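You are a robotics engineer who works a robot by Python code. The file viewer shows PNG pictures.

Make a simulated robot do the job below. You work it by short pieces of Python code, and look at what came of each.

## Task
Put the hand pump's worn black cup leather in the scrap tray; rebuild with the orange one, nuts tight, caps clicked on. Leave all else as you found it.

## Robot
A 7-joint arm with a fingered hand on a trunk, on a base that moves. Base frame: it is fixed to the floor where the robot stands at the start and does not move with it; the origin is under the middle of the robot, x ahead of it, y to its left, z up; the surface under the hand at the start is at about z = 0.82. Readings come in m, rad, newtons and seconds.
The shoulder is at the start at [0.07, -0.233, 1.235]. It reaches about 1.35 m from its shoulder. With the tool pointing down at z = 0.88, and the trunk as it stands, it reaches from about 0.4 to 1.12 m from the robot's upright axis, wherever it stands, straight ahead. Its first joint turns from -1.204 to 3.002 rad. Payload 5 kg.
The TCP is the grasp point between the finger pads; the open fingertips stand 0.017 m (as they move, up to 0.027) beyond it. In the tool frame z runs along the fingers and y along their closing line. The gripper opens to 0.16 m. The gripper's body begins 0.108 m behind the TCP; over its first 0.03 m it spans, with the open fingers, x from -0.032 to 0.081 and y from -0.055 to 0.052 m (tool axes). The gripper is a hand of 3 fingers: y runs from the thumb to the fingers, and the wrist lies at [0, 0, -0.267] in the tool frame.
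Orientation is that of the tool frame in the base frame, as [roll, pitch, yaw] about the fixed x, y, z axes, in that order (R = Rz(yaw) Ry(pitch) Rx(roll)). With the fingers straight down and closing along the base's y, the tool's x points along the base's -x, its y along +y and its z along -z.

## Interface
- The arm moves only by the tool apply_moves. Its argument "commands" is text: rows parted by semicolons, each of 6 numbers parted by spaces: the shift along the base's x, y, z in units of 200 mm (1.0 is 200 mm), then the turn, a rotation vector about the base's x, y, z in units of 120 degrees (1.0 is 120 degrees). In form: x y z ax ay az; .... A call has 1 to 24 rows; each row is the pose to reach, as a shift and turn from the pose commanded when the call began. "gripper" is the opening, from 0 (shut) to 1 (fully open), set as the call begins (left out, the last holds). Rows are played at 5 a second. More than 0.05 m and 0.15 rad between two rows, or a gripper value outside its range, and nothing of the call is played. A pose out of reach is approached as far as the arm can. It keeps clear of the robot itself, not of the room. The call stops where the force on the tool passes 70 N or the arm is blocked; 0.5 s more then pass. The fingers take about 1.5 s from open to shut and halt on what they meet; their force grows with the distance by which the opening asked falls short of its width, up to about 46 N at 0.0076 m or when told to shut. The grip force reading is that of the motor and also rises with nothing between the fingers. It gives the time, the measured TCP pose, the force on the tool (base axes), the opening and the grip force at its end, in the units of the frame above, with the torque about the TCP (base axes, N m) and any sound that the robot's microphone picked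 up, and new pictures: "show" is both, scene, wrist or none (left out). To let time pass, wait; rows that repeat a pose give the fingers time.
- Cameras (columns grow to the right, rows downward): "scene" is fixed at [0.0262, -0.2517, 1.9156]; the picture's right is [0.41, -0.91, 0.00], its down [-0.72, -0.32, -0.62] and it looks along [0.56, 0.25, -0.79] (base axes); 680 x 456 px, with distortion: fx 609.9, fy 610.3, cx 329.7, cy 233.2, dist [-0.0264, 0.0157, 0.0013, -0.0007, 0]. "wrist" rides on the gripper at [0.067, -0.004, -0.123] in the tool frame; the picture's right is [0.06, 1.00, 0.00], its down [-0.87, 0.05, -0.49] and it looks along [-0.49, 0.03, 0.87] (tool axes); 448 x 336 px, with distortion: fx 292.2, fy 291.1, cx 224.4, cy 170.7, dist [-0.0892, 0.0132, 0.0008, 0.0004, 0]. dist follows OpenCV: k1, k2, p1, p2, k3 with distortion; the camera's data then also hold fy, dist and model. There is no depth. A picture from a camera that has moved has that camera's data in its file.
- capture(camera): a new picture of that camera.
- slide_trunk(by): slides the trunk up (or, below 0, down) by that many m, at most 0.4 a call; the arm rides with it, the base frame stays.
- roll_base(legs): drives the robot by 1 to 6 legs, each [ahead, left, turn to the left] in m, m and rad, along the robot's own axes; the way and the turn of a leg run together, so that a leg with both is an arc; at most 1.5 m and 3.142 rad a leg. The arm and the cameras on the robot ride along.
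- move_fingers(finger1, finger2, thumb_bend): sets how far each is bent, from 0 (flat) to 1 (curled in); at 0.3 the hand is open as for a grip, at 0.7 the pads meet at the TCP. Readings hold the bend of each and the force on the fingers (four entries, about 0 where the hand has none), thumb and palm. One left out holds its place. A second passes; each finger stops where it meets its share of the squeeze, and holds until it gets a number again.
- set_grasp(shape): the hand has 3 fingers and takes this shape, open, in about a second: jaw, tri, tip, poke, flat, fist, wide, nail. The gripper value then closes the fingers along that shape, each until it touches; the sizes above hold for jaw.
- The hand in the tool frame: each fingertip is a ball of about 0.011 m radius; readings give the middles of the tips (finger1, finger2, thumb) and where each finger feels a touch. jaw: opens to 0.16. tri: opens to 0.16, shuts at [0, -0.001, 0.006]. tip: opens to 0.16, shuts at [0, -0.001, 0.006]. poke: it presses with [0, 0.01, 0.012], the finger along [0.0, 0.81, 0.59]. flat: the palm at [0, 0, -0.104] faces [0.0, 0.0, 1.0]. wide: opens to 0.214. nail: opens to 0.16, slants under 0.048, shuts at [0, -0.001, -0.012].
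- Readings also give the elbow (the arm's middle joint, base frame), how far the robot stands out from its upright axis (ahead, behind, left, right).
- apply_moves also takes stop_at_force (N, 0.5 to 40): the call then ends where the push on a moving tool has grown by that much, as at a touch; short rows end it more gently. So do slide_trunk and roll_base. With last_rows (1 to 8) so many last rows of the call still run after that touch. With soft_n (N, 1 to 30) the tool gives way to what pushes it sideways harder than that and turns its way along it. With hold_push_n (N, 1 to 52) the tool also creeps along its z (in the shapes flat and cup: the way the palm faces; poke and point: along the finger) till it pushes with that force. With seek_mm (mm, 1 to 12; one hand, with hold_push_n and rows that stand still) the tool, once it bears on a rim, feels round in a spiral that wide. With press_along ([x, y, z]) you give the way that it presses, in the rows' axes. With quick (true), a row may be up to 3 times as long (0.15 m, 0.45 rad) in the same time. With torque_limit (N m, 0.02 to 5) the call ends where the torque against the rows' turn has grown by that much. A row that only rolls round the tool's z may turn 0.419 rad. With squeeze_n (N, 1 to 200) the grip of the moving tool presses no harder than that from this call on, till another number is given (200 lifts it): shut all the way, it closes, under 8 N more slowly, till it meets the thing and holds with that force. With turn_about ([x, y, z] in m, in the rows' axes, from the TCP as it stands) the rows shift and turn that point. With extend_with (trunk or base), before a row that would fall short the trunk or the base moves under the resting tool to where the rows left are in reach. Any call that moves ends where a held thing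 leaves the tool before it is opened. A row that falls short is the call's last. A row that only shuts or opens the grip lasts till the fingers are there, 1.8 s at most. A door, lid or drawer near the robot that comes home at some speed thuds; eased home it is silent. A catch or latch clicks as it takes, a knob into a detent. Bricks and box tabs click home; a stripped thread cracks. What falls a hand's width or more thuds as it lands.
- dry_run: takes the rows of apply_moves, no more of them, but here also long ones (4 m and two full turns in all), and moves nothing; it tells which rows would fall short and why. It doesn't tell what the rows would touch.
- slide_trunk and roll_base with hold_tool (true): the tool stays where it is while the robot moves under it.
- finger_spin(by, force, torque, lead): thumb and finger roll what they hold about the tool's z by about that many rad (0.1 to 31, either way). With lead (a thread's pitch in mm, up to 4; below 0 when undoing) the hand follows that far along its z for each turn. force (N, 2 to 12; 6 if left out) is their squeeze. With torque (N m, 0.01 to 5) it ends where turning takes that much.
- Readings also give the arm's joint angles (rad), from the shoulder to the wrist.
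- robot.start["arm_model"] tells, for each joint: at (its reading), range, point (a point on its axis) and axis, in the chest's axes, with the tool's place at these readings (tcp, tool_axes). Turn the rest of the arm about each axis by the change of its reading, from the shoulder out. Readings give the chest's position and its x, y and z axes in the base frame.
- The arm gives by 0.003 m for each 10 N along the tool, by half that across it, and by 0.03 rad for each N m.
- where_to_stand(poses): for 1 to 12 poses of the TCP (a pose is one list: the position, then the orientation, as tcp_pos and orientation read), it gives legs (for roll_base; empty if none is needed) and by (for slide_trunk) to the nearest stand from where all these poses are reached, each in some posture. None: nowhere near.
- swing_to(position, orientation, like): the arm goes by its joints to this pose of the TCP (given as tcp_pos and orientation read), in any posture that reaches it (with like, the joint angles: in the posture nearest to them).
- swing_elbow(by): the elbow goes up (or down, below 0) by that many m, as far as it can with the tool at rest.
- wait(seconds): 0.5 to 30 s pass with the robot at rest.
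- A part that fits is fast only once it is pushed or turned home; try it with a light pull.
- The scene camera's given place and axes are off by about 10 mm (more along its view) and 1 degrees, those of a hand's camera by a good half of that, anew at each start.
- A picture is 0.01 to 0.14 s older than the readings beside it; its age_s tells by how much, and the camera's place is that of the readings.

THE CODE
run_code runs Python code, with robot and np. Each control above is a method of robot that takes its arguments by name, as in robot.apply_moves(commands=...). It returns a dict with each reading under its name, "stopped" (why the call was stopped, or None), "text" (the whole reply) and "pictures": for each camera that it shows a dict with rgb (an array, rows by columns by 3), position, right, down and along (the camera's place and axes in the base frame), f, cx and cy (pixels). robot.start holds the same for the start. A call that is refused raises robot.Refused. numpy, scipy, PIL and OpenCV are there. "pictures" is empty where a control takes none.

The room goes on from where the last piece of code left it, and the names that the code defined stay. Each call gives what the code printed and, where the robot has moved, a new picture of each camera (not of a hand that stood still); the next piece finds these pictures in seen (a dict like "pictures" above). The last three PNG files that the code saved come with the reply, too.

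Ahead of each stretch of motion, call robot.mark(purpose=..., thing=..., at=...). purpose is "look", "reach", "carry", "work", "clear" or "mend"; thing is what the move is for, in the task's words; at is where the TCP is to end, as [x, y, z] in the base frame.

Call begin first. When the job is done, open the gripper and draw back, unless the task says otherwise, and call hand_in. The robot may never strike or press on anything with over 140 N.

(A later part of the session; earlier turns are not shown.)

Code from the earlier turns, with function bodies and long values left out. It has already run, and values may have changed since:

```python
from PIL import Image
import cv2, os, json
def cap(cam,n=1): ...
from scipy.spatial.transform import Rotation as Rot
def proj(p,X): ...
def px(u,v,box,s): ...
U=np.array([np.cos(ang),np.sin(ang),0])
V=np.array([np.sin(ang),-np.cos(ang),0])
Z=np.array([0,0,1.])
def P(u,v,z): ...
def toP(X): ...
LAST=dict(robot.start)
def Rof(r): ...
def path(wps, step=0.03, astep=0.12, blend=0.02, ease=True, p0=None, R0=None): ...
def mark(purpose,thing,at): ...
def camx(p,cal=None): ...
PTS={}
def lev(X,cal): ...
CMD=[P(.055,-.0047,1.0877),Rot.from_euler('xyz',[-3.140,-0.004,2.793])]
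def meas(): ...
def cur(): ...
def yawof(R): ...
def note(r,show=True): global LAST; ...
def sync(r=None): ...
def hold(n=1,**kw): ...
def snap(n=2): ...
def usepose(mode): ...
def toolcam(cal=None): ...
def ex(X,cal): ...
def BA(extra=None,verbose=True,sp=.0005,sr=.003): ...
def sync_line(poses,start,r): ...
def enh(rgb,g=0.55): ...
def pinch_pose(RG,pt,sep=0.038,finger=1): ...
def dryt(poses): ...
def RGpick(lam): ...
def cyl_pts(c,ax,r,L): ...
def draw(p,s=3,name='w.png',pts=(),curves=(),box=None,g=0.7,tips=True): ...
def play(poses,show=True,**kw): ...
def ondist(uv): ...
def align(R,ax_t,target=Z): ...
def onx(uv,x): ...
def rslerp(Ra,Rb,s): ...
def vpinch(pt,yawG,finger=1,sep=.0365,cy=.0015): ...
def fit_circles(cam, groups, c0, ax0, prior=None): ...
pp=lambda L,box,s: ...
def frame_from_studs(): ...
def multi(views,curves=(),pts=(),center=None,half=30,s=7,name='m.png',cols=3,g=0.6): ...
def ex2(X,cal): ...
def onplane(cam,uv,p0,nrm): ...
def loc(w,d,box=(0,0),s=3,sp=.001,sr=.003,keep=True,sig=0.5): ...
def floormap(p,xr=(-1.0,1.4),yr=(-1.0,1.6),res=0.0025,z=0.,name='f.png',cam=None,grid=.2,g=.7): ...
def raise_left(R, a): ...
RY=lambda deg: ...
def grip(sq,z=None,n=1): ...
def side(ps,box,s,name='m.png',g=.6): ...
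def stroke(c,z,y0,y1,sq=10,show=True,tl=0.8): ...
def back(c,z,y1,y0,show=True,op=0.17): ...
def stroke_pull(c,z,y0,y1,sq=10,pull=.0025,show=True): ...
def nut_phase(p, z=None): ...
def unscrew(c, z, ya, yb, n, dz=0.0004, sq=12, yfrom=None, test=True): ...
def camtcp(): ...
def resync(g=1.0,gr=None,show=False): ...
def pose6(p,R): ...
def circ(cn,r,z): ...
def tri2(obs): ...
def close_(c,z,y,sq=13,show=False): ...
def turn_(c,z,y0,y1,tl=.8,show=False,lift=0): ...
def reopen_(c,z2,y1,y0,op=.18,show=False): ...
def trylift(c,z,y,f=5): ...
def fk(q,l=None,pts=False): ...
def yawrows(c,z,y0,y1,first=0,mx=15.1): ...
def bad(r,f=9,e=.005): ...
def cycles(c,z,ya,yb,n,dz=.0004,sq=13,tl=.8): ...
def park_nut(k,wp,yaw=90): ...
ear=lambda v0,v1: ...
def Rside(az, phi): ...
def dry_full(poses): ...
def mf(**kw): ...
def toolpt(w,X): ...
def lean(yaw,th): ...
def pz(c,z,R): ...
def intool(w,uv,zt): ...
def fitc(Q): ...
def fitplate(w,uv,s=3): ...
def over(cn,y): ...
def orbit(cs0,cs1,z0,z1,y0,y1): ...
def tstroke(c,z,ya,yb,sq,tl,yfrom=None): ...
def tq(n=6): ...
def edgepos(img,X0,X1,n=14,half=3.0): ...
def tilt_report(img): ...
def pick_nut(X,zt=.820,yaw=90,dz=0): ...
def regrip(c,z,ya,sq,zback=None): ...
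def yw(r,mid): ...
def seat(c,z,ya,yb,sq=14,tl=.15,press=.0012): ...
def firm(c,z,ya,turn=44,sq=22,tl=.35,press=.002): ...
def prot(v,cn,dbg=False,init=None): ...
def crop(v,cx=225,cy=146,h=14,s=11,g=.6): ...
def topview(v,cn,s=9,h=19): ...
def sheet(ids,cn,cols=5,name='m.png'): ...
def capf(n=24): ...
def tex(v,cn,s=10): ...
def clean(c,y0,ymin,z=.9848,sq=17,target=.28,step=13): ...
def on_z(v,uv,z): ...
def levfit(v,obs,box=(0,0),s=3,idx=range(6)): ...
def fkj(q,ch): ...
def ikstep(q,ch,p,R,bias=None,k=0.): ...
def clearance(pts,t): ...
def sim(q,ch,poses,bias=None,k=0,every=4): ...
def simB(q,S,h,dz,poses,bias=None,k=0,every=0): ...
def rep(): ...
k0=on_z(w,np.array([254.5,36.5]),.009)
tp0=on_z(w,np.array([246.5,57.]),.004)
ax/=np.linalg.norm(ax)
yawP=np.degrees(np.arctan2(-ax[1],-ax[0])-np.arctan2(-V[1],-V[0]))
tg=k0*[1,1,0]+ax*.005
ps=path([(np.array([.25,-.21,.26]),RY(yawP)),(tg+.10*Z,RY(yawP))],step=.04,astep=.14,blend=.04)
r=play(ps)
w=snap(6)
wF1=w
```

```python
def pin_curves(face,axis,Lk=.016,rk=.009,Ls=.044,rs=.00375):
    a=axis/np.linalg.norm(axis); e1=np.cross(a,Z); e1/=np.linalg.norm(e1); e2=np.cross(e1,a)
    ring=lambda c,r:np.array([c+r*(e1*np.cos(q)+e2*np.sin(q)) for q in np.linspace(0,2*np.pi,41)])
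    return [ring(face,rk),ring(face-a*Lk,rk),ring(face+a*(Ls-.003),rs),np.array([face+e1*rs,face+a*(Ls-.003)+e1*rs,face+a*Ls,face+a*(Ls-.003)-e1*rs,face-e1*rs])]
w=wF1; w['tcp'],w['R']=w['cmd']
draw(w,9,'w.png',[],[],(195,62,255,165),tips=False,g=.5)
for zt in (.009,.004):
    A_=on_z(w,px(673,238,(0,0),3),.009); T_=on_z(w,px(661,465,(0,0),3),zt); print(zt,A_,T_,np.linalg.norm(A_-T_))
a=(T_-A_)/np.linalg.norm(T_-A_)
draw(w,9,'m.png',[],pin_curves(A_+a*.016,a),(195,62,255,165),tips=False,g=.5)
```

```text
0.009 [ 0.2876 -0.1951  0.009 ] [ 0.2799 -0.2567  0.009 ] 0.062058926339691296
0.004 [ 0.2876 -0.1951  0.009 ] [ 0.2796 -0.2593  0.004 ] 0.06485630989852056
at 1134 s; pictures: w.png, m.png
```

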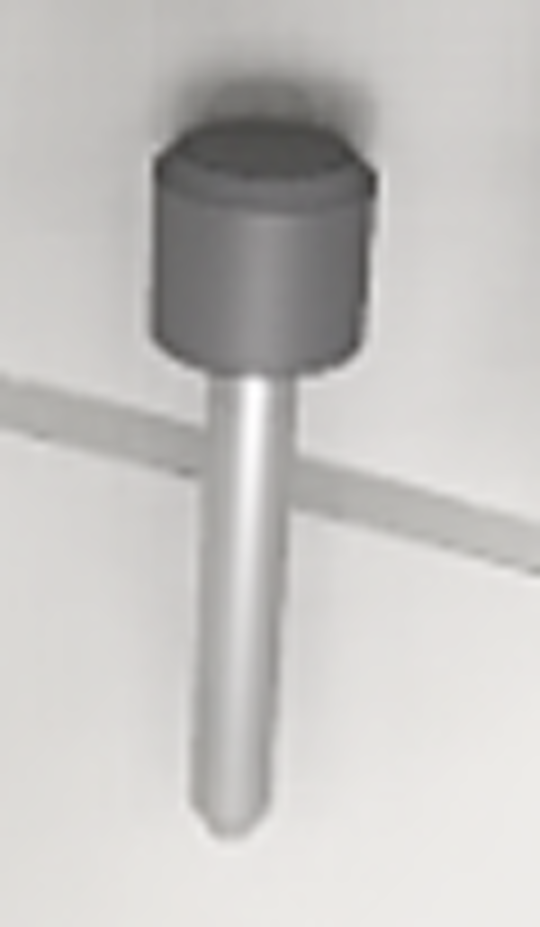

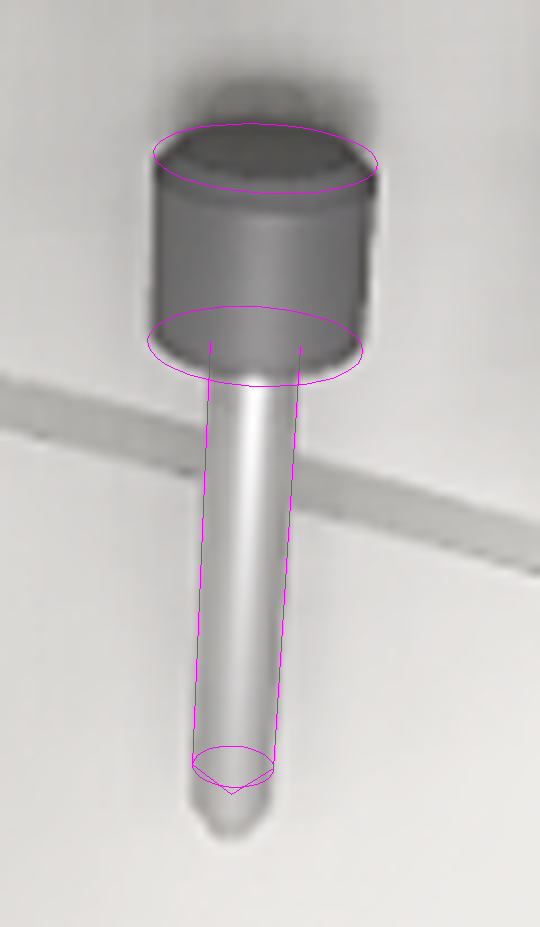

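```python
Arear=np.array([.2877,-.1947,0]); ax=(T_-A_)*[1,1,0]; ax/=np.linalg.norm(ax)
yawP=np.degrees(np.arctan2(-ax[1],-ax[0])-np.arctan2(-V[1],-V[0])); print(yawP)
tg=Arear+ax*.0125
mark('reach','pivot pin',tg+.015*Z)
r=robot.set_grasp(shape='nail'); note(r); print(r['bend'],r['fingertips'])
r=play([(tg+z*Z,RY(yawP)) for z in (.092,.082,.072,.062,.054,.048,.045)],gripper=.2)
print(r['bend'],r['fingertips'])
w=snap(6); w['tcp'],w['R']=w['cmd']; wF2=w
draw(w,3,'w.png',[],pin_curves(Arear+ax*.016+.009*Z,ax-.112*Z,Ls=.048))
```

```text
-77.20571181868227
t=1134.7 P [-367.4 -305.6  100.5] cmd [-368.5 -306.8  100. ] yaw -77.5 dR [-0.003 -0.002  0.006] F [-0.4  0.7  0.2] T [ 0.    0.   -0.01] op 0.1592 ff 0.1 [0.1, 0.0, 0.0, 0.0, 0.0, 0.1] | stop: None
[0.31, 0.31, 0.32] [[0.0148, 0.088, 0.0073], [-0.0154, 0.089, 0.0069], [-0.0002, -0.0895, 0.006]]
t=1137.3 P [-368.8 -307.5   44.1] cmd [-368.9 -309.3   45. ] yaw -77.0 dR [-0.002 -0.002  0.003] F [-0.  -0.3 -0.3] T [-0.01  0.03  0.01] op 0.0321 ff 0.1 [0.0, 0.1, 0.0, 0.0, 0.0, 0.1] | stop: None
    ["joints allow a turn about the tool's z of: [4.189, -4.887]"]
[0.68, 0.68, 0.52] [[0.0153, 0.0262, -0.012], [-0.0153, 0.0251, -0.0126], [0.0006, -0.0282, -0.0122]]
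   cam-tcp [-369.4 -307.5   47. ]
at 1137 s; pictures: scene, wrist, w.png
```

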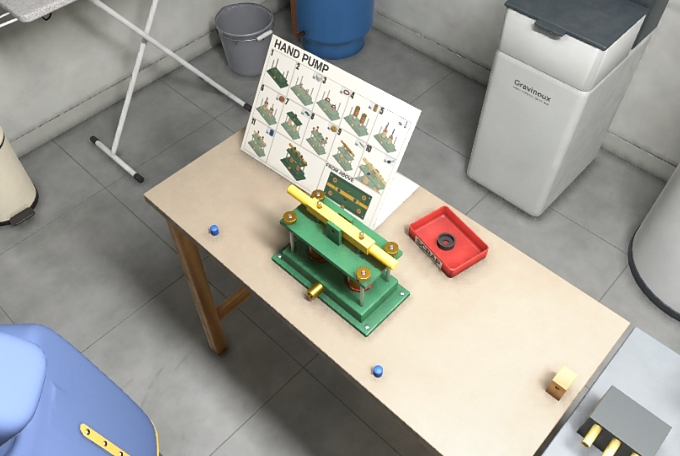

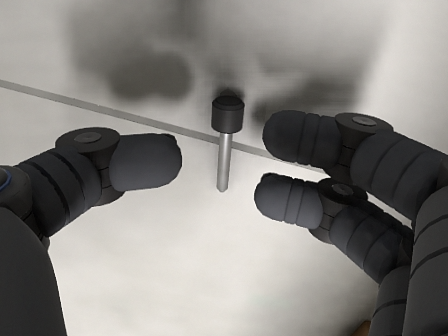

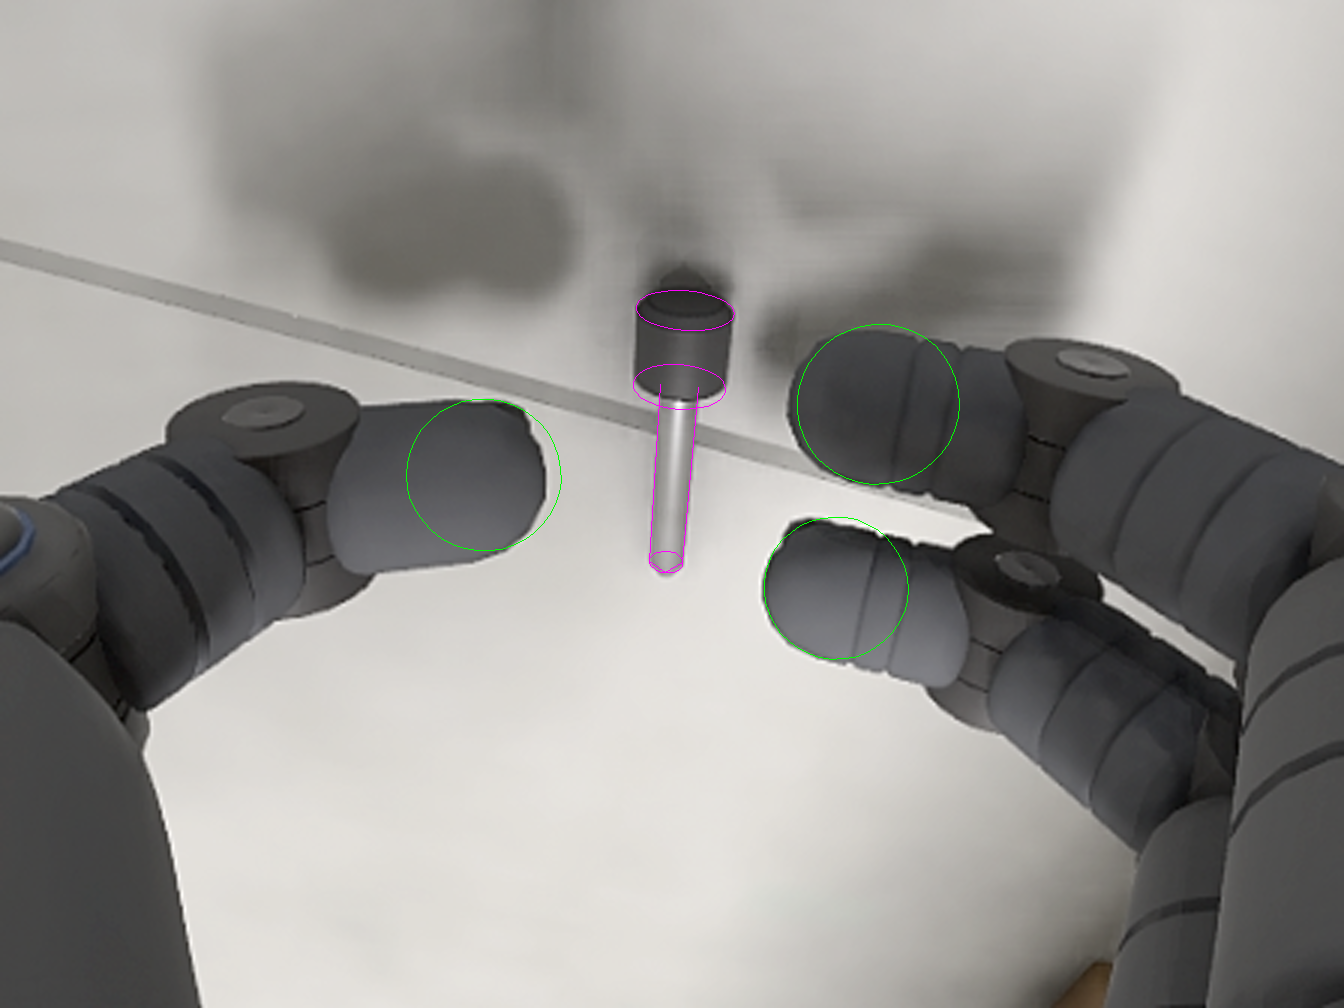

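```python
tg=Arear+ax*.0138+RY(yawP).apply([0,-.0003,0])
mark('reach','pivot pin',tg+.002*Z)
r=play([(tg+z*Z,RY(yawP)) for z in (.036,.027,.019,.013,.009,.006,.003,.0,-.003)],stop_at_force=2.8)
print(r['bend'],r['fingertips'])
w=snap(6); w['tcp'],w['R']=w['cmd']; wF3=w
draw(w,5,'w.png',[],pin_curves(Arear+ax*.0155+.009*Z,ax-.112*Z,Ls=.048),box=(100,90,360,290))
```

```text
t=1140.3 P [-370.  -308.6   -1.3] cmd [-370.3 -309.3   -1.3] yaw -77.0 dR [-0.002 -0.002  0.003] F [ 0.9 -1.1  0.7] T [ 0.01 -0.04  0.  ] op 0.032 ff 0.0 [0.2, 0.5, 0.1, 0.0, 0.5, 0.0] | stop: stopped in row 9: the force on the tool changed by as much as was asked; the commanded pose now lies on the row's line, as far along as the tool got
    ['touch: [[0.0184, 0.0196, -0.0004], [-0.0127, 0.0199, -0.0006], [0.0001, -0.0281, -0.0014]]', "joints allow a turn about the tool's z of: [4.189, -4.887]", "stopped in row 9: the force on the tool changed by as much as was asked; the commanded pose now lies on the row's line, as far along as the tool got"]
[0.67, 0.67, 0.52] [[0.0153, 0.0262, -0.012], [-0.0146, 0.0261, -0.0117], [-0.0002, -0.0275, -0.013]]
   cam-tcp [-369.4 -309.6   -0.3]
at 1140 s; pictures: scene, wrist, w.png
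```

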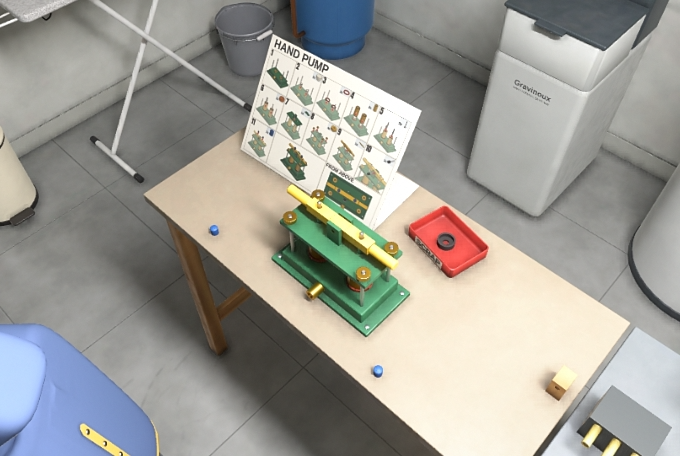

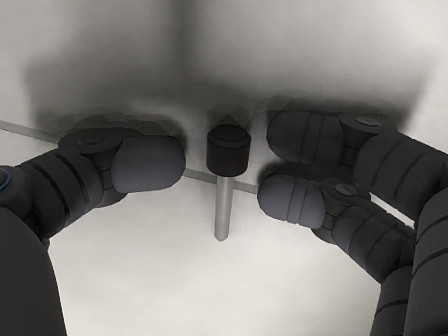

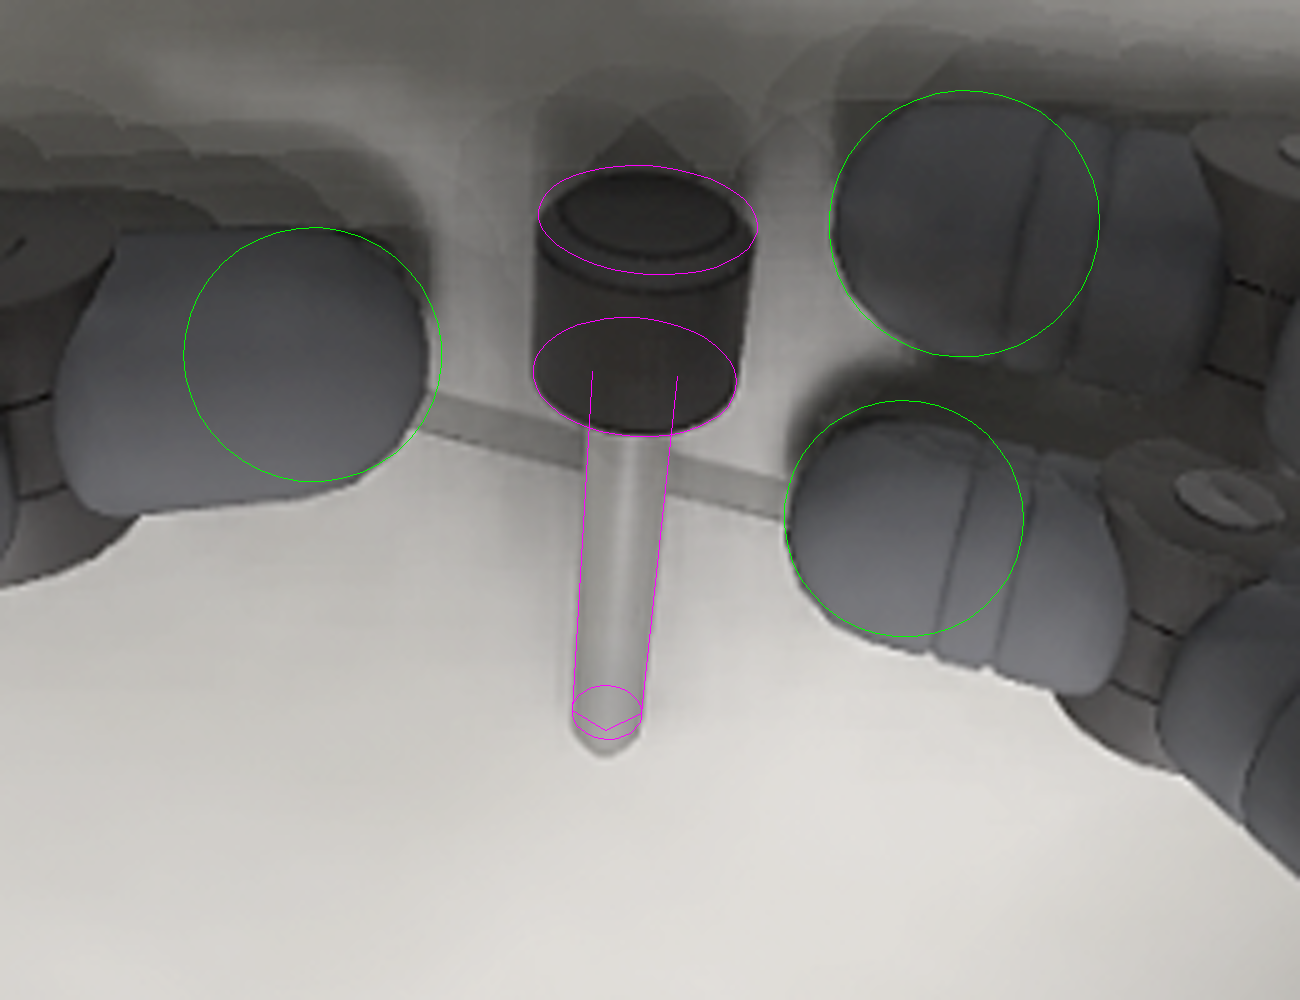

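```python
r=play([cur()]*5,gripper=0.0,squeeze_n=5,hold_push_n=3)
print(r['bend'],r['fingertips'])
wa=snap(2)
p=CMD[0].copy(); Rp=RY(yawP)
mark('carry','pivot pin',p+.025*Z)
r=play([(p+z*Z,Rp) for z in (.006,.014,.022,.028)])
print(r['bend'],r['fingertips'])
w=snap(6); w['tcp'],w['R']=w['cmd']; wF4=w
draw(wa,4,'m.png',[],[],box=(130,90,330,290))
draw(w,5,'w.png',[],[],box=(130,90,330,290))
```

```text
t=1142.0 P [-371.3 -308.1   -2.8] cmd [-371.3 -308.1   -2.8] yaw -77.0 dR [0. 0. 0.] F [ 0.4 -0.3  1.3] T [0.01 0.01 0.  ] op 0.0116 ff 5.1 [3.2, 1.2, 0.0, 0.0, 3.6, 0.1] | stop: None
    ['mean force: [-0.16, 0.02, 3.03]', 'touch: [[0.0148, 0.01, -0.0088], [-0.0158, 0.0038, -0.0102], [0.0003, -0.0113, -0.0109]]', "joints allow a turn about the tool's z of: [4.014, -4.887]"]
[0.72, 0.73, 0.57] [[0.0155, 0.0152, -0.0115], [-0.0145, 0.0136, -0.0124], [-0.0001, -0.0203, -0.0141]]
   cam-tcp [-371.1 -307.2    0.1]
t=1143.2 P [-370.1 -310.2   25.7] cmd [-371.3 -308.1   25.2] yaw -77.5 dR [-0.004  0.001 -0.006] F [-0.3 -0.1 -0.5] T [ 0.03  0.01 -0.02] op 0.0116 ff 5.0 [2.3, 1.3, 0.1, 0.0, 3.6, 0.0] | stop: None
    ['touch: [[0.0137, 0.0075, -0.0119], [-0.0153, 0.0051, -0.01], [0.0006, -0.0099, -0.0126]]', "joints allow a turn about the tool's z of: [4.189, -4.887]"]
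[0.72, 0.73, 0.57] [[0.0155, 0.0152, -0.0115], [-0.0145, 0.0136, -0.0124], [-0.0001, -0.0203, -0.0141]]
   cam-tcp [-371.7 -309.1   27.5]
at 1143 s; pictures: scene, wrist, m.png, w.png
```

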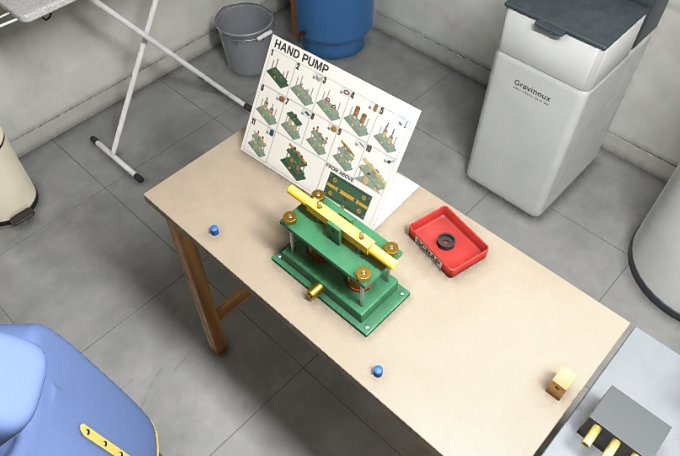

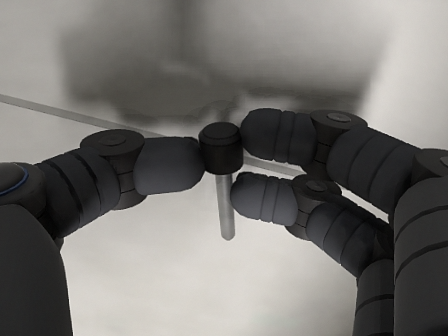

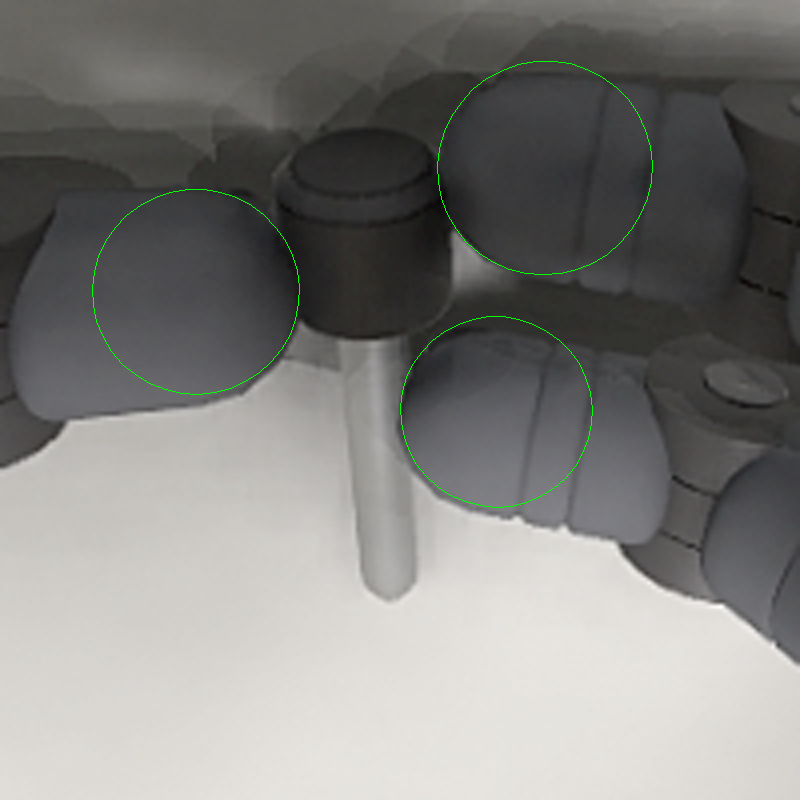

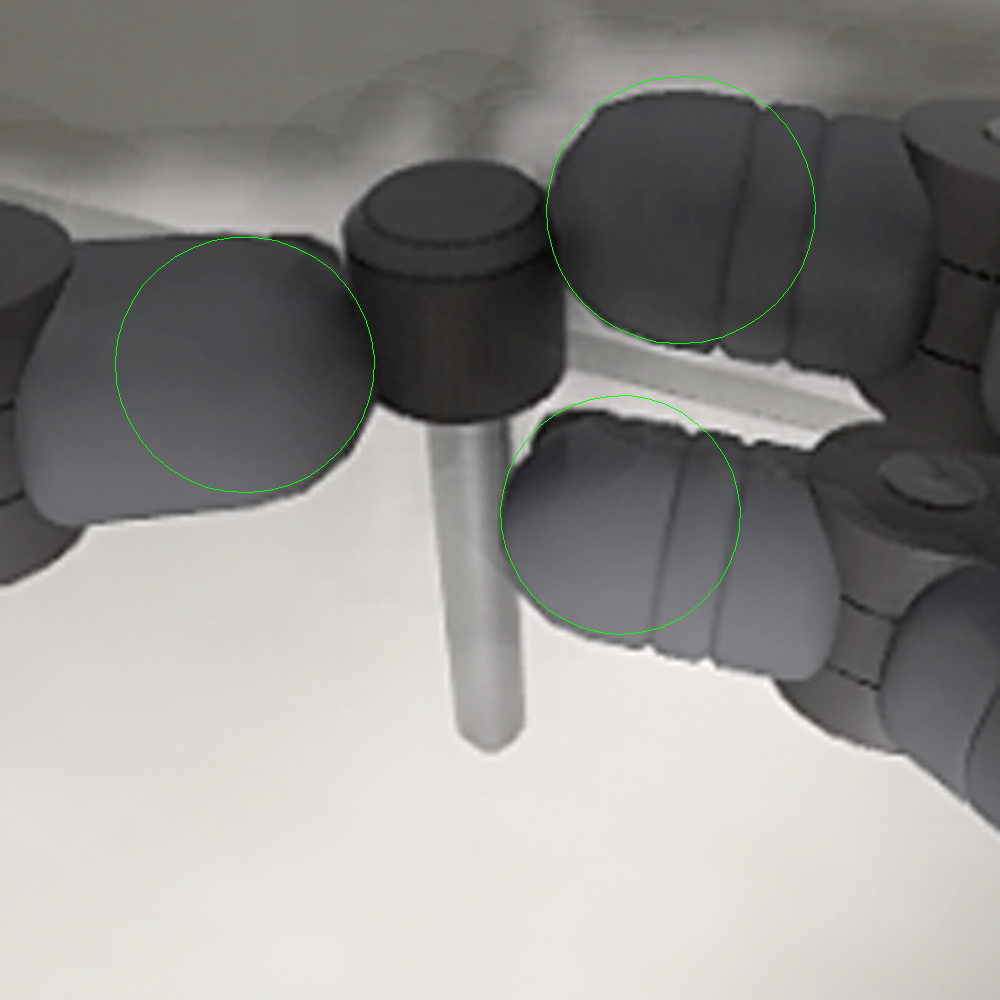

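```python
r=play([(p+z*Z,Rp) for z in np.linspace(.031,.06,11)])
print(r['bend'],r['fingertips'])
w=snap(6); w['tcp'],w['R']=w['cmd']; wF5=w
def tile(v,box=(190,110,260,255),s=6): 
    return cv2.resize(enh(v['rgb'],.6)[box[1]:box[3],box[0]:box[2]],None,fx=s,fy=s,interpolation=cv2.INTER_CUBIC)
Image.fromarray(np.hstack([tile(v) for v in (wa,wF4,wF5)])).save('m.png')
```

```text
t=1145.7 P [-369.6 -308.8   59. ] cmd [-371.3 -308.1   57.2] yaw -77.5 dR [-0.004 -0.001 -0.006] F [ 1.5  0.1 -0.5] T [0.01 0.01 0.01] op 0.0116 ff 5.2 [2.3, 1.3, 0.0, 0.0, 3.6, 0.0] | stop: None
    ['touch: [[0.0138, 0.006, -0.0125], [-0.0161, 0.0053, -0.0099], [0.0016, -0.0106, -0.0122]]', "joints allow a turn about the tool's z of: [4.363, -4.887]"]
[0.72, 0.73, 0.57] [[0.0155, 0.0152, -0.0115], [-0.0145, 0.0136, -0.0124], [-0.0001, -0.0203, -0.0141]]
   cam-tcp [-371.5 -306.8   58.8]
at 1146 s; pictures: scene, wrist, m.png
```

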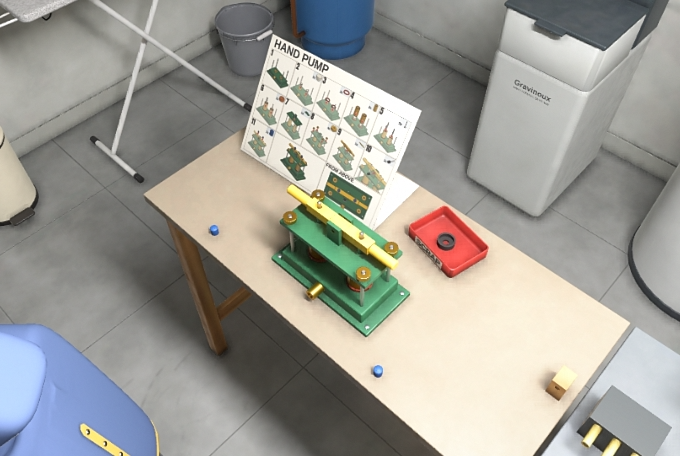

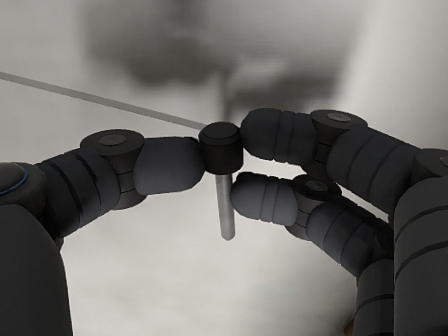

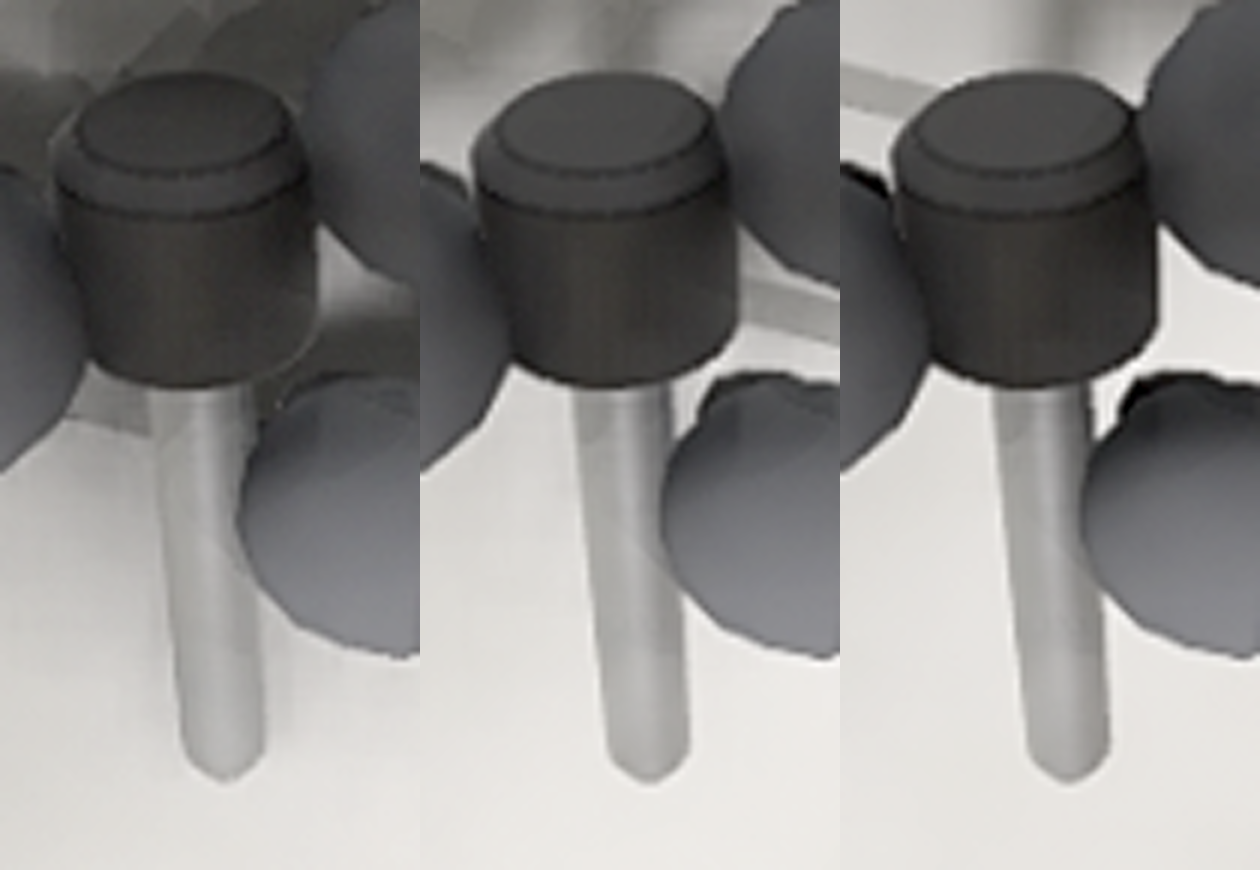

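```python
Sx,Sy,Sh=LAST['robot x, y, heading']; print(Sx,Sy,Sh)
Rb=Rot.from_euler('z',Sh); fin=P(.003,-.115,1.06); top=Rb.apply(fin)+[Sx,Sy,0]; print(top,toP(top))
mark('carry','pivot pin',P(.003,-.05,.99))
ps=path([(np.array([.25,-.21,.24]),RY(-76)),(np.array([.228,-.21,.46]),RY(-72))],step=.04,blend=.04)
print(len(ps),dry_full(ps)); r=play(ps); rep()
r=robot.slide_trunk(by=.25); sync(r); note(r)
ps=path([(np.array([.225,-.21,.90]),RY(-68)),(np.array([.24,-.21,1.03]),RY(-64)),(top,RY(-60))],step=.04,blend=.04)
print(len(ps),dry_full(ps)); r=play(ps); rep()
wF6=snap(4)
Image.fromarray(np.hstack([tile(v) for v in (wF5,wF6)])).save('m.png')
```

```text
0.0803 0.3411 -1.143
[ 0.3969 -0.169   1.06  ] [-0.2954 -0.2182  1.06  ]
12 every row is in reach
t=1148.5 P [-390.5 -364.2  460.3] cmd [-391.4 -363.   460. ] yaw -72.3 dR [-0.006 -0.006 -0.006] F [-0.6  0.5 -0.2] T [ 0.01 -0.    0.  ] op 0.0105 ff 5.0 [2.9, 1.4, 0.1, 0.0, 4.4, 0.0] | stop: None
    ['touch: [[0.0138, 0.0059, -0.0115], [-0.0167, 0.0044, -0.0085], [0.0006, -0.0098, -0.012]]', "joints allow a turn about the tool's z of: [0.873, -5.061]"]
q [1.555, 0.548, -1.958, 2.149, -1.243, -0.234, 2.04] elbow [-0.1306, -0.3859, 0.9642] v -0.64 clear 0.21 [-0.379, 0.561]
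t=1151.9 P [-391.  -363.   709.3] cmd [-391.  -363.   709.3] yaw -72.4 dR [0. 0. 0.] F [ 0.1 -0.7  0. ] T [ 0.02 -0.02 -0.02] op 0.0101 ff 5.0 [2.6, 1.1, 0.0, 0.0, 3.8, 0.0] | stop: None
    ['touch: [[0.0145, 0.0068, -0.0114], [-0.0162, 0.0045, -0.0082], [0.0015, -0.0105, -0.0111]]']
14 every row is in reach
t=1155.7 P [-295.6 -219.2 1060.8] cmd [-295.4 -218.2 1060. ] yaw -59.9 dR [0.003 0.003 0.002] F [-0.3  0.6  0.3] T [ 0.01 -0.03  0.  ] op 0.0097 ff 5.5 [2.5, 1.2, 0.1, 0.0, 3.8, 0.0] | stop: None
    ['touch: [[0.0139, 0.0056, -0.0119], [-0.0166, 0.004, -0.0099], [0.0027, -0.0094, -0.0112]]', "joints allow a turn about the tool's z of: [0.873, -5.236]"]
q [2.175, 0.25, -1.869, 2.04, -1.18, 0.459, 2.049] elbow [-0.0018, -0.2873, 1.5463] v -0.55 clear 0.25 [-0.629, 0.311]
   cam-tcp [-295.5 -217.4 1062.8]
at 1156 s; pictures: scene, wrist, m.png
```

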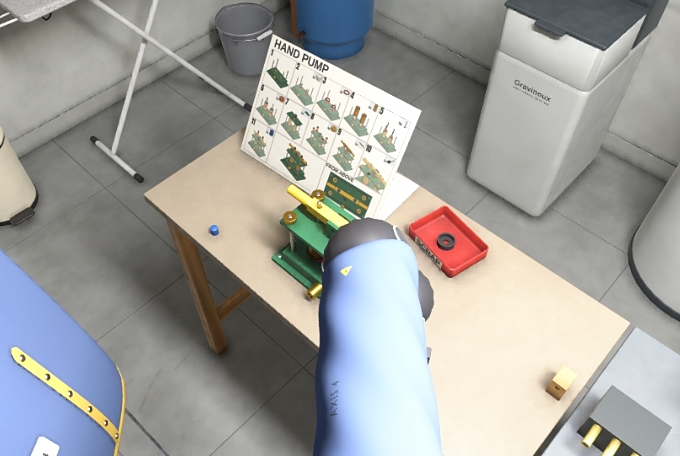

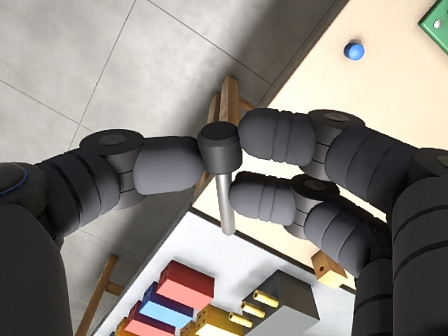

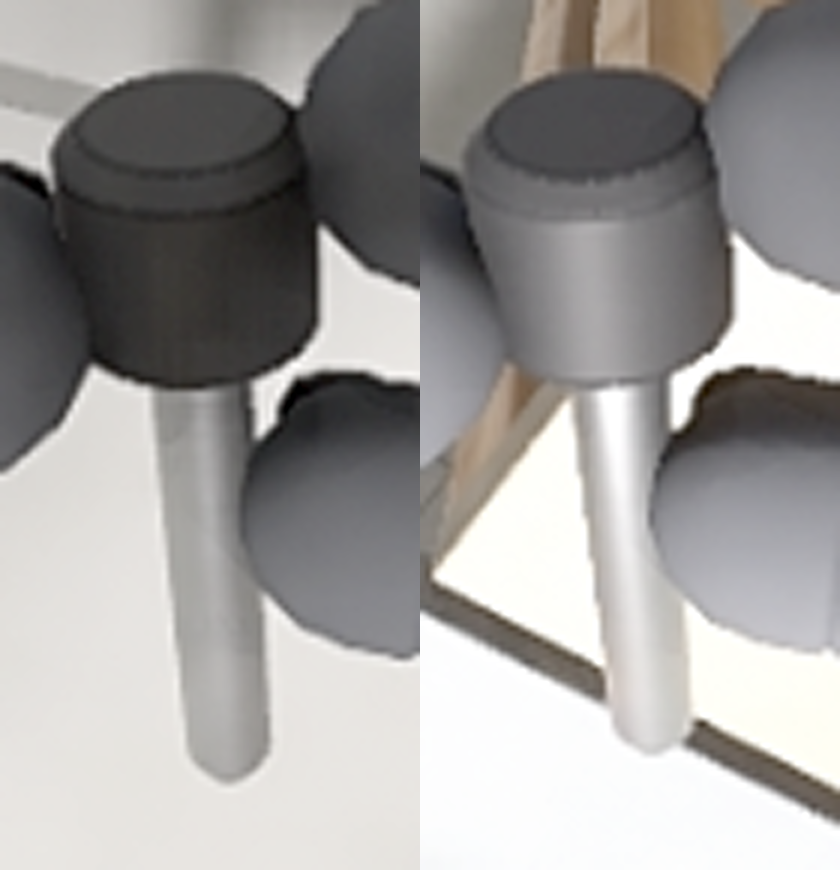

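```python
r=robot.roll_base(legs=[[.122,-.348,float(-Sh-.004)]]); sync(r); note(r)
print(r['robot x, y, heading'],r['fingertips'])
w=snap(8); wF7=w
Image.fromarray(np.hstack([tile(v) for v in (wF5,wF6,wF7)])).save('m.png')
ks=['A','B','C','D','sNL','sNR','eL','eR','pNL','pNR']
draw(w,3,'w.png',[PTS[k] for k in ks],[])
print({k:((proj(camx(w),PTS[k])+.5)*3-.5).round() for k in ks})
s=cap('scene',12); sP1=s
multi([s],center=np.array(r['tcp_pos']),half=45,s=10,name='a.png',cols=1)
```

```text
t=1158.8 P [   0.5 -117.5 1061.1] cmd [   0.5 -117.5 1061.1] yaw 5.2 dR [0. 0. 0.] F [-0.1 -0.3 -0.7] T [-0.01 -0.02  0.04] op 0.0098 ff 5.4 [2.4, 1.2, 0.0, 0.0, 3.7, 0.0] | stop: None
    ['touch: [[0.0135, 0.006, -0.0117], [-0.0161, 0.0053, -0.0085], [0.002, -0.0099, -0.0104]]']
[0.003, 0.0009, 0.001] [[0.0148, 0.0149, -0.0116], [-0.0153, 0.013, -0.0116], [0.0009, -0.0202, -0.0136]]
   cam-tcp [   1.7 -115.4 1060.8]
{'A': array([977., 638.]), 'B': array([898., 821.]), 'C': array([294., 546.]), 'D': array([311., 750.]), 'sNL': array([958., 404.]), 'sNR': array([357., 313.]), 'eL': array([686., 732.]), 'eR': array([568., 720.]), 'pNL': array([1031.,  572.]), 'pNR': array([255., 465.])}
(247, 199)
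at 1159 s; pictures: scene, wrist, m.png, w.png, a.png
```

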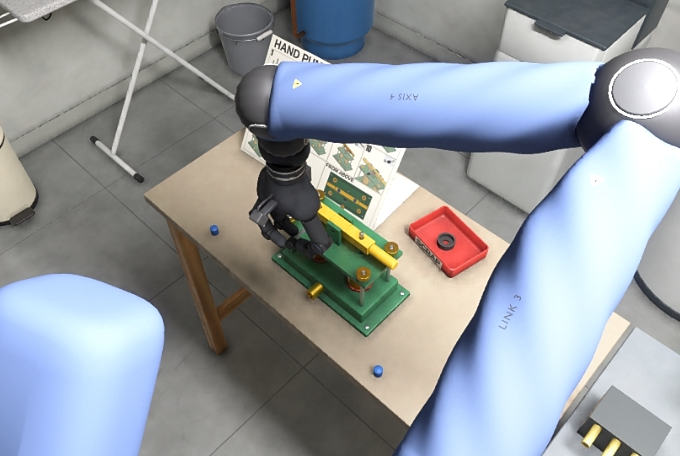

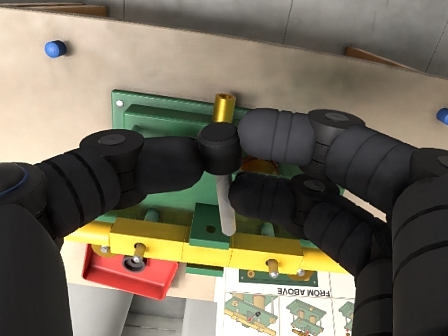

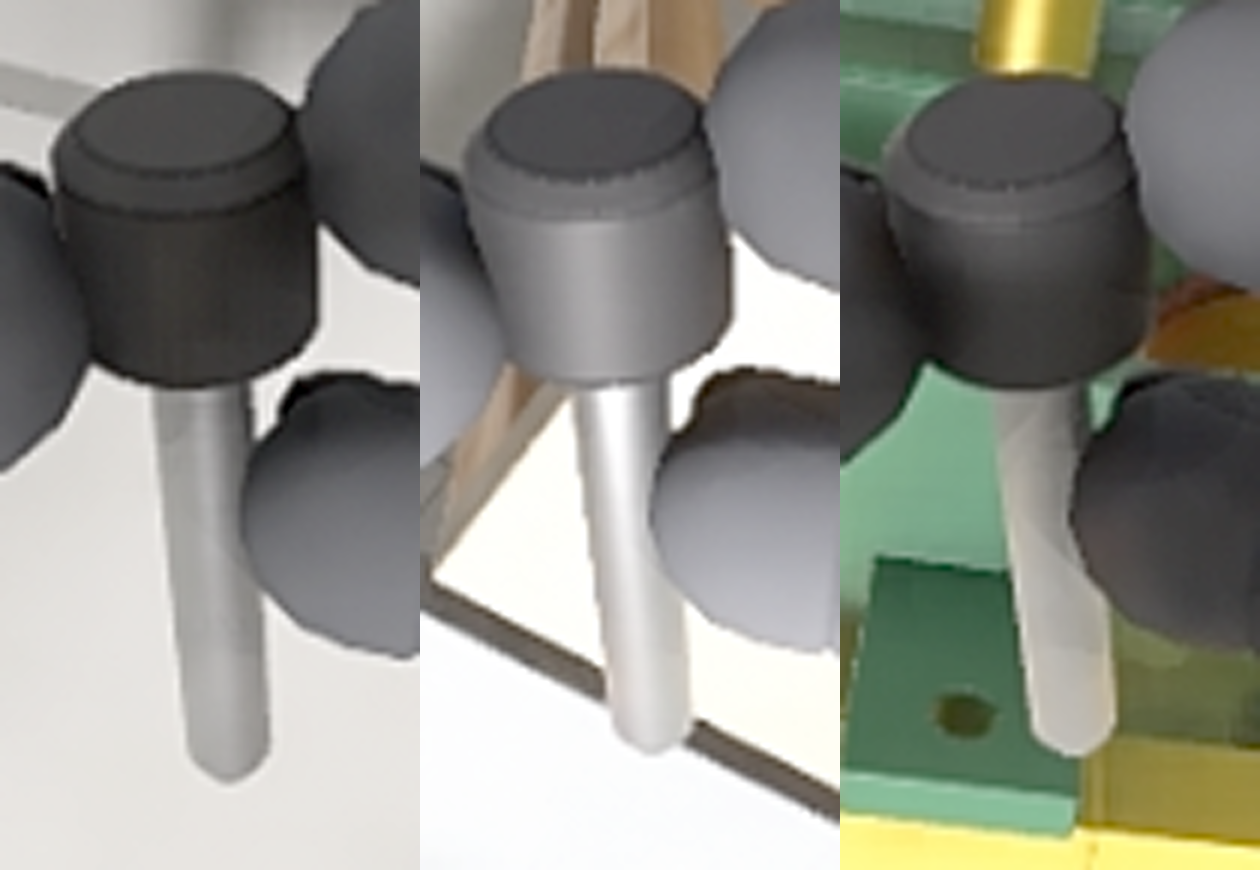

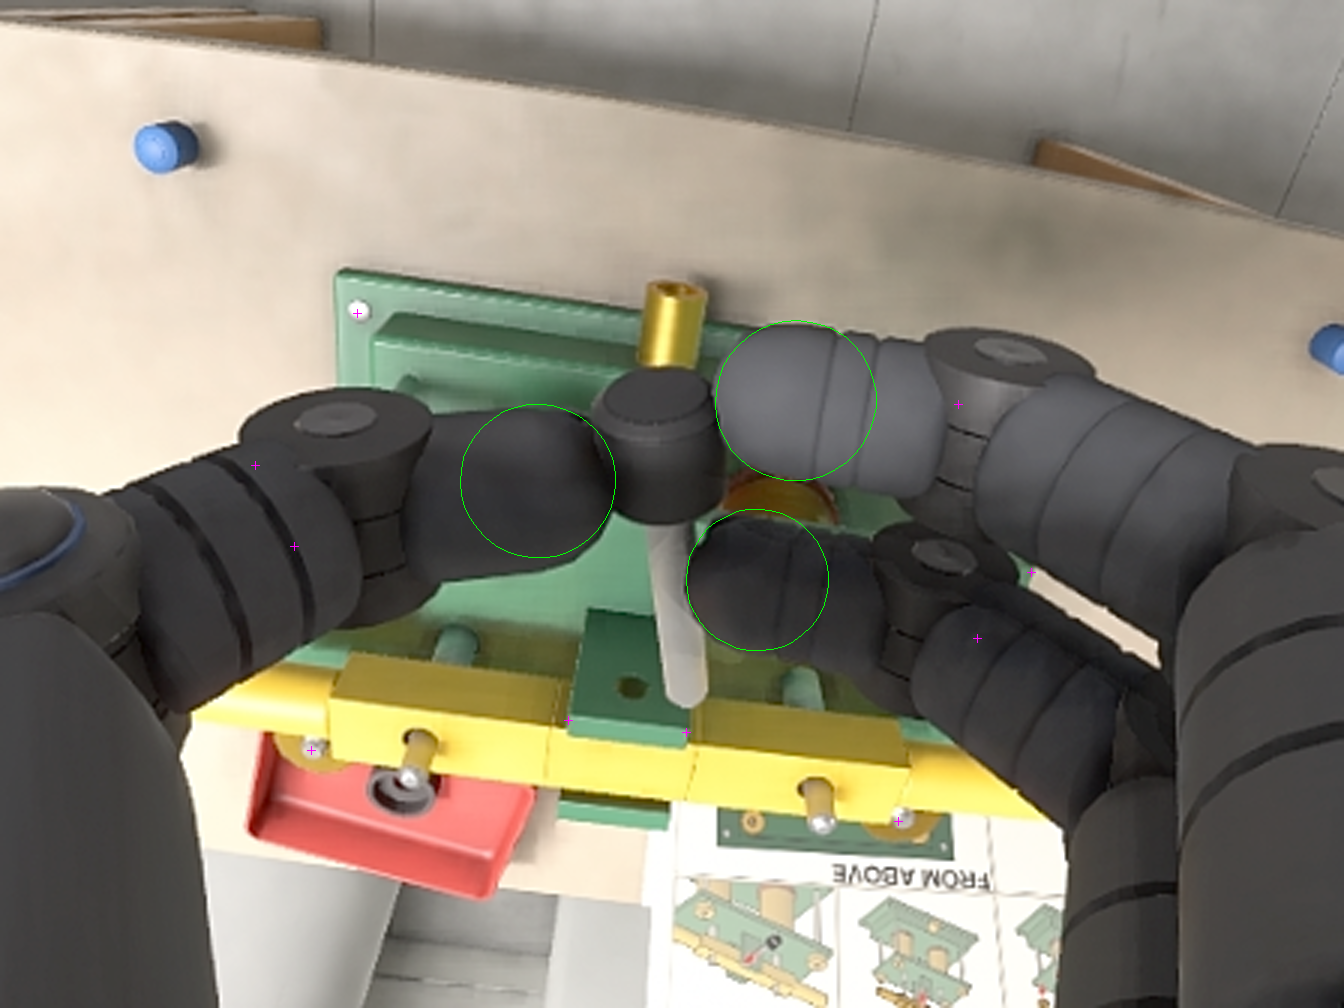

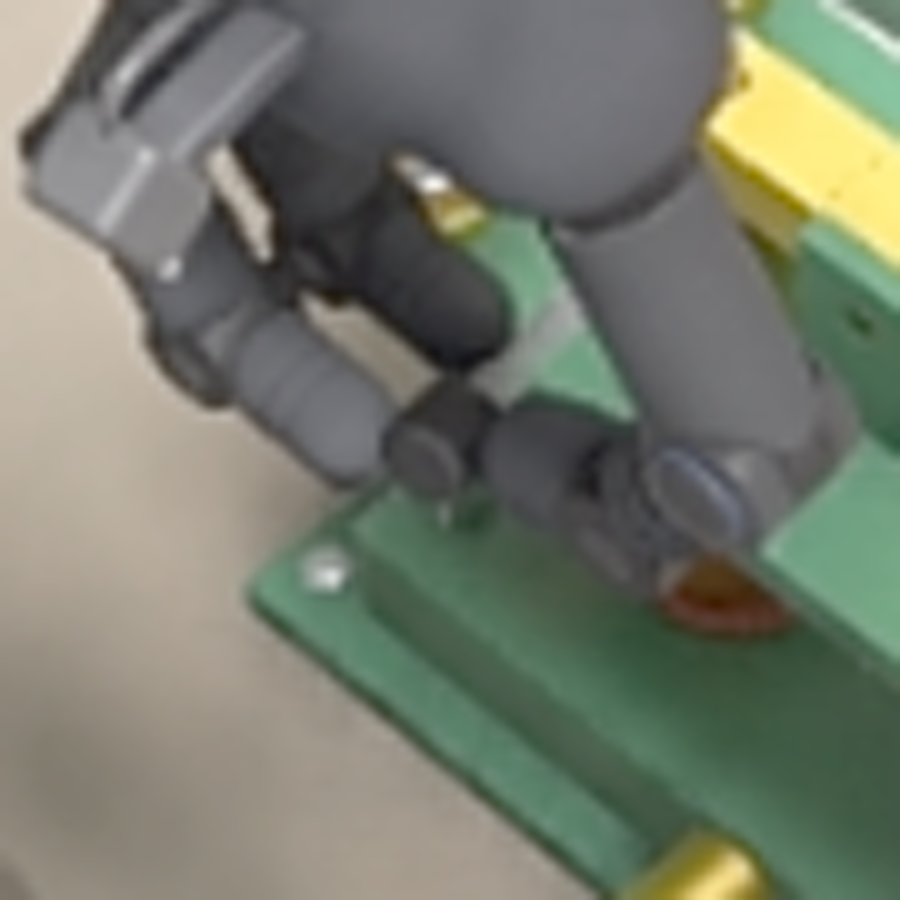

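```python
def rayof(v,uv):
    cam=camx(v); X=on_z(v,uv,cam['position'][2]-.15); o=np.array(cam['position']); d=X-o; return o,d/np.linalg.norm(d)
# on the floor, fingers open (wF3): rear face centre, tip end
def floorfit(v,uvR,uvT):
    L=.064
    for it in range(4):
        sp=(.009-.0039)/(L-.016-.003); Rr=on_z(v,uvR,.009+.016*sp); Tt=on_z(v,uvT,.0039-.003*sp); L=np.linalg.norm(Tt-Rr)
    return Rr,Tt,L,np.degrees(np.arcsin(sp))
for v,uvR,uvT in ((wF3,px(648,214,(100,90),5),px(605,750,(100,90),5)),(wF2,px(684,303,(0,0),3),px(665,573,(0,0),3)),(wF1,px(265,150,(195,62),9),px(230,834,(195,62),9))):
    v['tcp'],v['R']=v['cmd']; print(floorfit(v,uvR,uvT))
va=dict(wa); va['tcp']=np.array(wa['tcp'])*[1,1,0]+Z*(-.0013); va['R']=RY(yawP)
Rr,Tt,Lp,pit=floorfit(va,px(185,122,(190,110),6),px(229,776,(190,110),6)); print(Lp,pit)
R_t=va['R'].inv().apply(Rr-va['tcp']); T_t=va['R'].inv().apply(Tt-va['tcp']); print('in tool',R_t*1000,T_t*1000)
def pin_in_hand(v,uvR,uvT,zR):
    u=dict(v); u['tcp']=np.array([.6,0,1.]); u['R']=RY(0)
    Rr=on_z(u,uvR,1-zR); o,d=rayof(u,uvT); b=d@(Rr-o); t=b+np.sqrt(b*b-np.sum((Rr-o)**2)+Lp**2); Tt=o+t*d
    Rt,Tt=[u['R'].inv().apply(x-u['tcp']) for x in (Rr,Tt)]; a=(Tt-Rt)/Lp
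    print('rear',(Rt*1000).round(1),'tip',(Tt*1000).round(1),'pitch %.1f yaw %.1f'%(np.degrees(np.arcsin(a[2])),np.degrees(np.arctan2(a[1],-a[0])))); return Rt,Tt
pin_in_hand(wF5,px(185,122,(190,110),6),px(229,776,(190,110),6),R_t[2])
pR,pT=pin_in_hand(wF7,px(1012-840,128,(190,110),6),px(1075-840,750,(190,110),6),R_t[2]+.0003)
w=wF7; w['tcp'],w['R']=w['cmd']
d=loc(w,{'sNR':(359,310),'D':(314,747),'B':(902,818)},keep=False,sp=.002,sr=.004)
aW=w['R'].apply(pT-pR); FW=w['tcp']+w['R'].apply(pR+(pT-pR)*.016/Lp)
def vcirc(c,r): return np.array([c+r*(U*np.cos(q)+Z*np.sin(q)) for q in np.linspace(0,2*np.pi,41)])
cv_=pin_curves(FW,aW,Ls=Lp-.016,rs=.0039)
draw(w,8,'w.png',[PTS['eL'],PTS['eR']],cv_+[vcirc(P(.003,-.0136,1.001),.0045)],box=(180,110,260,255),tips=False)
multi([sP1],curves=cv_+[vcirc(P(.003,-.0136,1.001),.0045)],center=FW+.02*V-.01*Z,half=32,s=14,name='a.png',cols=1)
```

```text
(array([ 0.2878, -0.1941,  0.0107]), array([ 0.2797, -0.2605,  0.0036]), np.float64(0.06723409523830019), np.float64(6.069468896958597))
(array([ 0.2876, -0.1936,  0.0107]), array([ 0.2798, -0.2584,  0.0036]), np.float64(0.06562977833193226), np.float64(6.279122955227066))
(array([ 0.2877, -0.1942,  0.0107]), array([ 0.2797, -0.2591,  0.0036]), np.float64(0.06580711927689178), np.float64(6.255238657698238))
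0.06771768796722837 6.008997534490908
in tool [ 15.2184  -3.351  -11.975 ] [-51.6843   4.3605  -4.8859]
rear [ 15.2  -3.4 -12. ] tip [-51.7   4.4  -4.9] pitch 6.0 yaw 6.6
rear [ 14.6  -4.2 -11.7] tip [-51.7   4.9  -1.4] pitch 8.8 yaw 7.8
loc d [-0.8  1.4  0.1] [-0.0009  0.0002 -0.0008] res px [ 0.1  0.1 -0.  -0.  -0.1  0. ]
(270, 206)
at 1159 s; pictures: w.png, a.png
```

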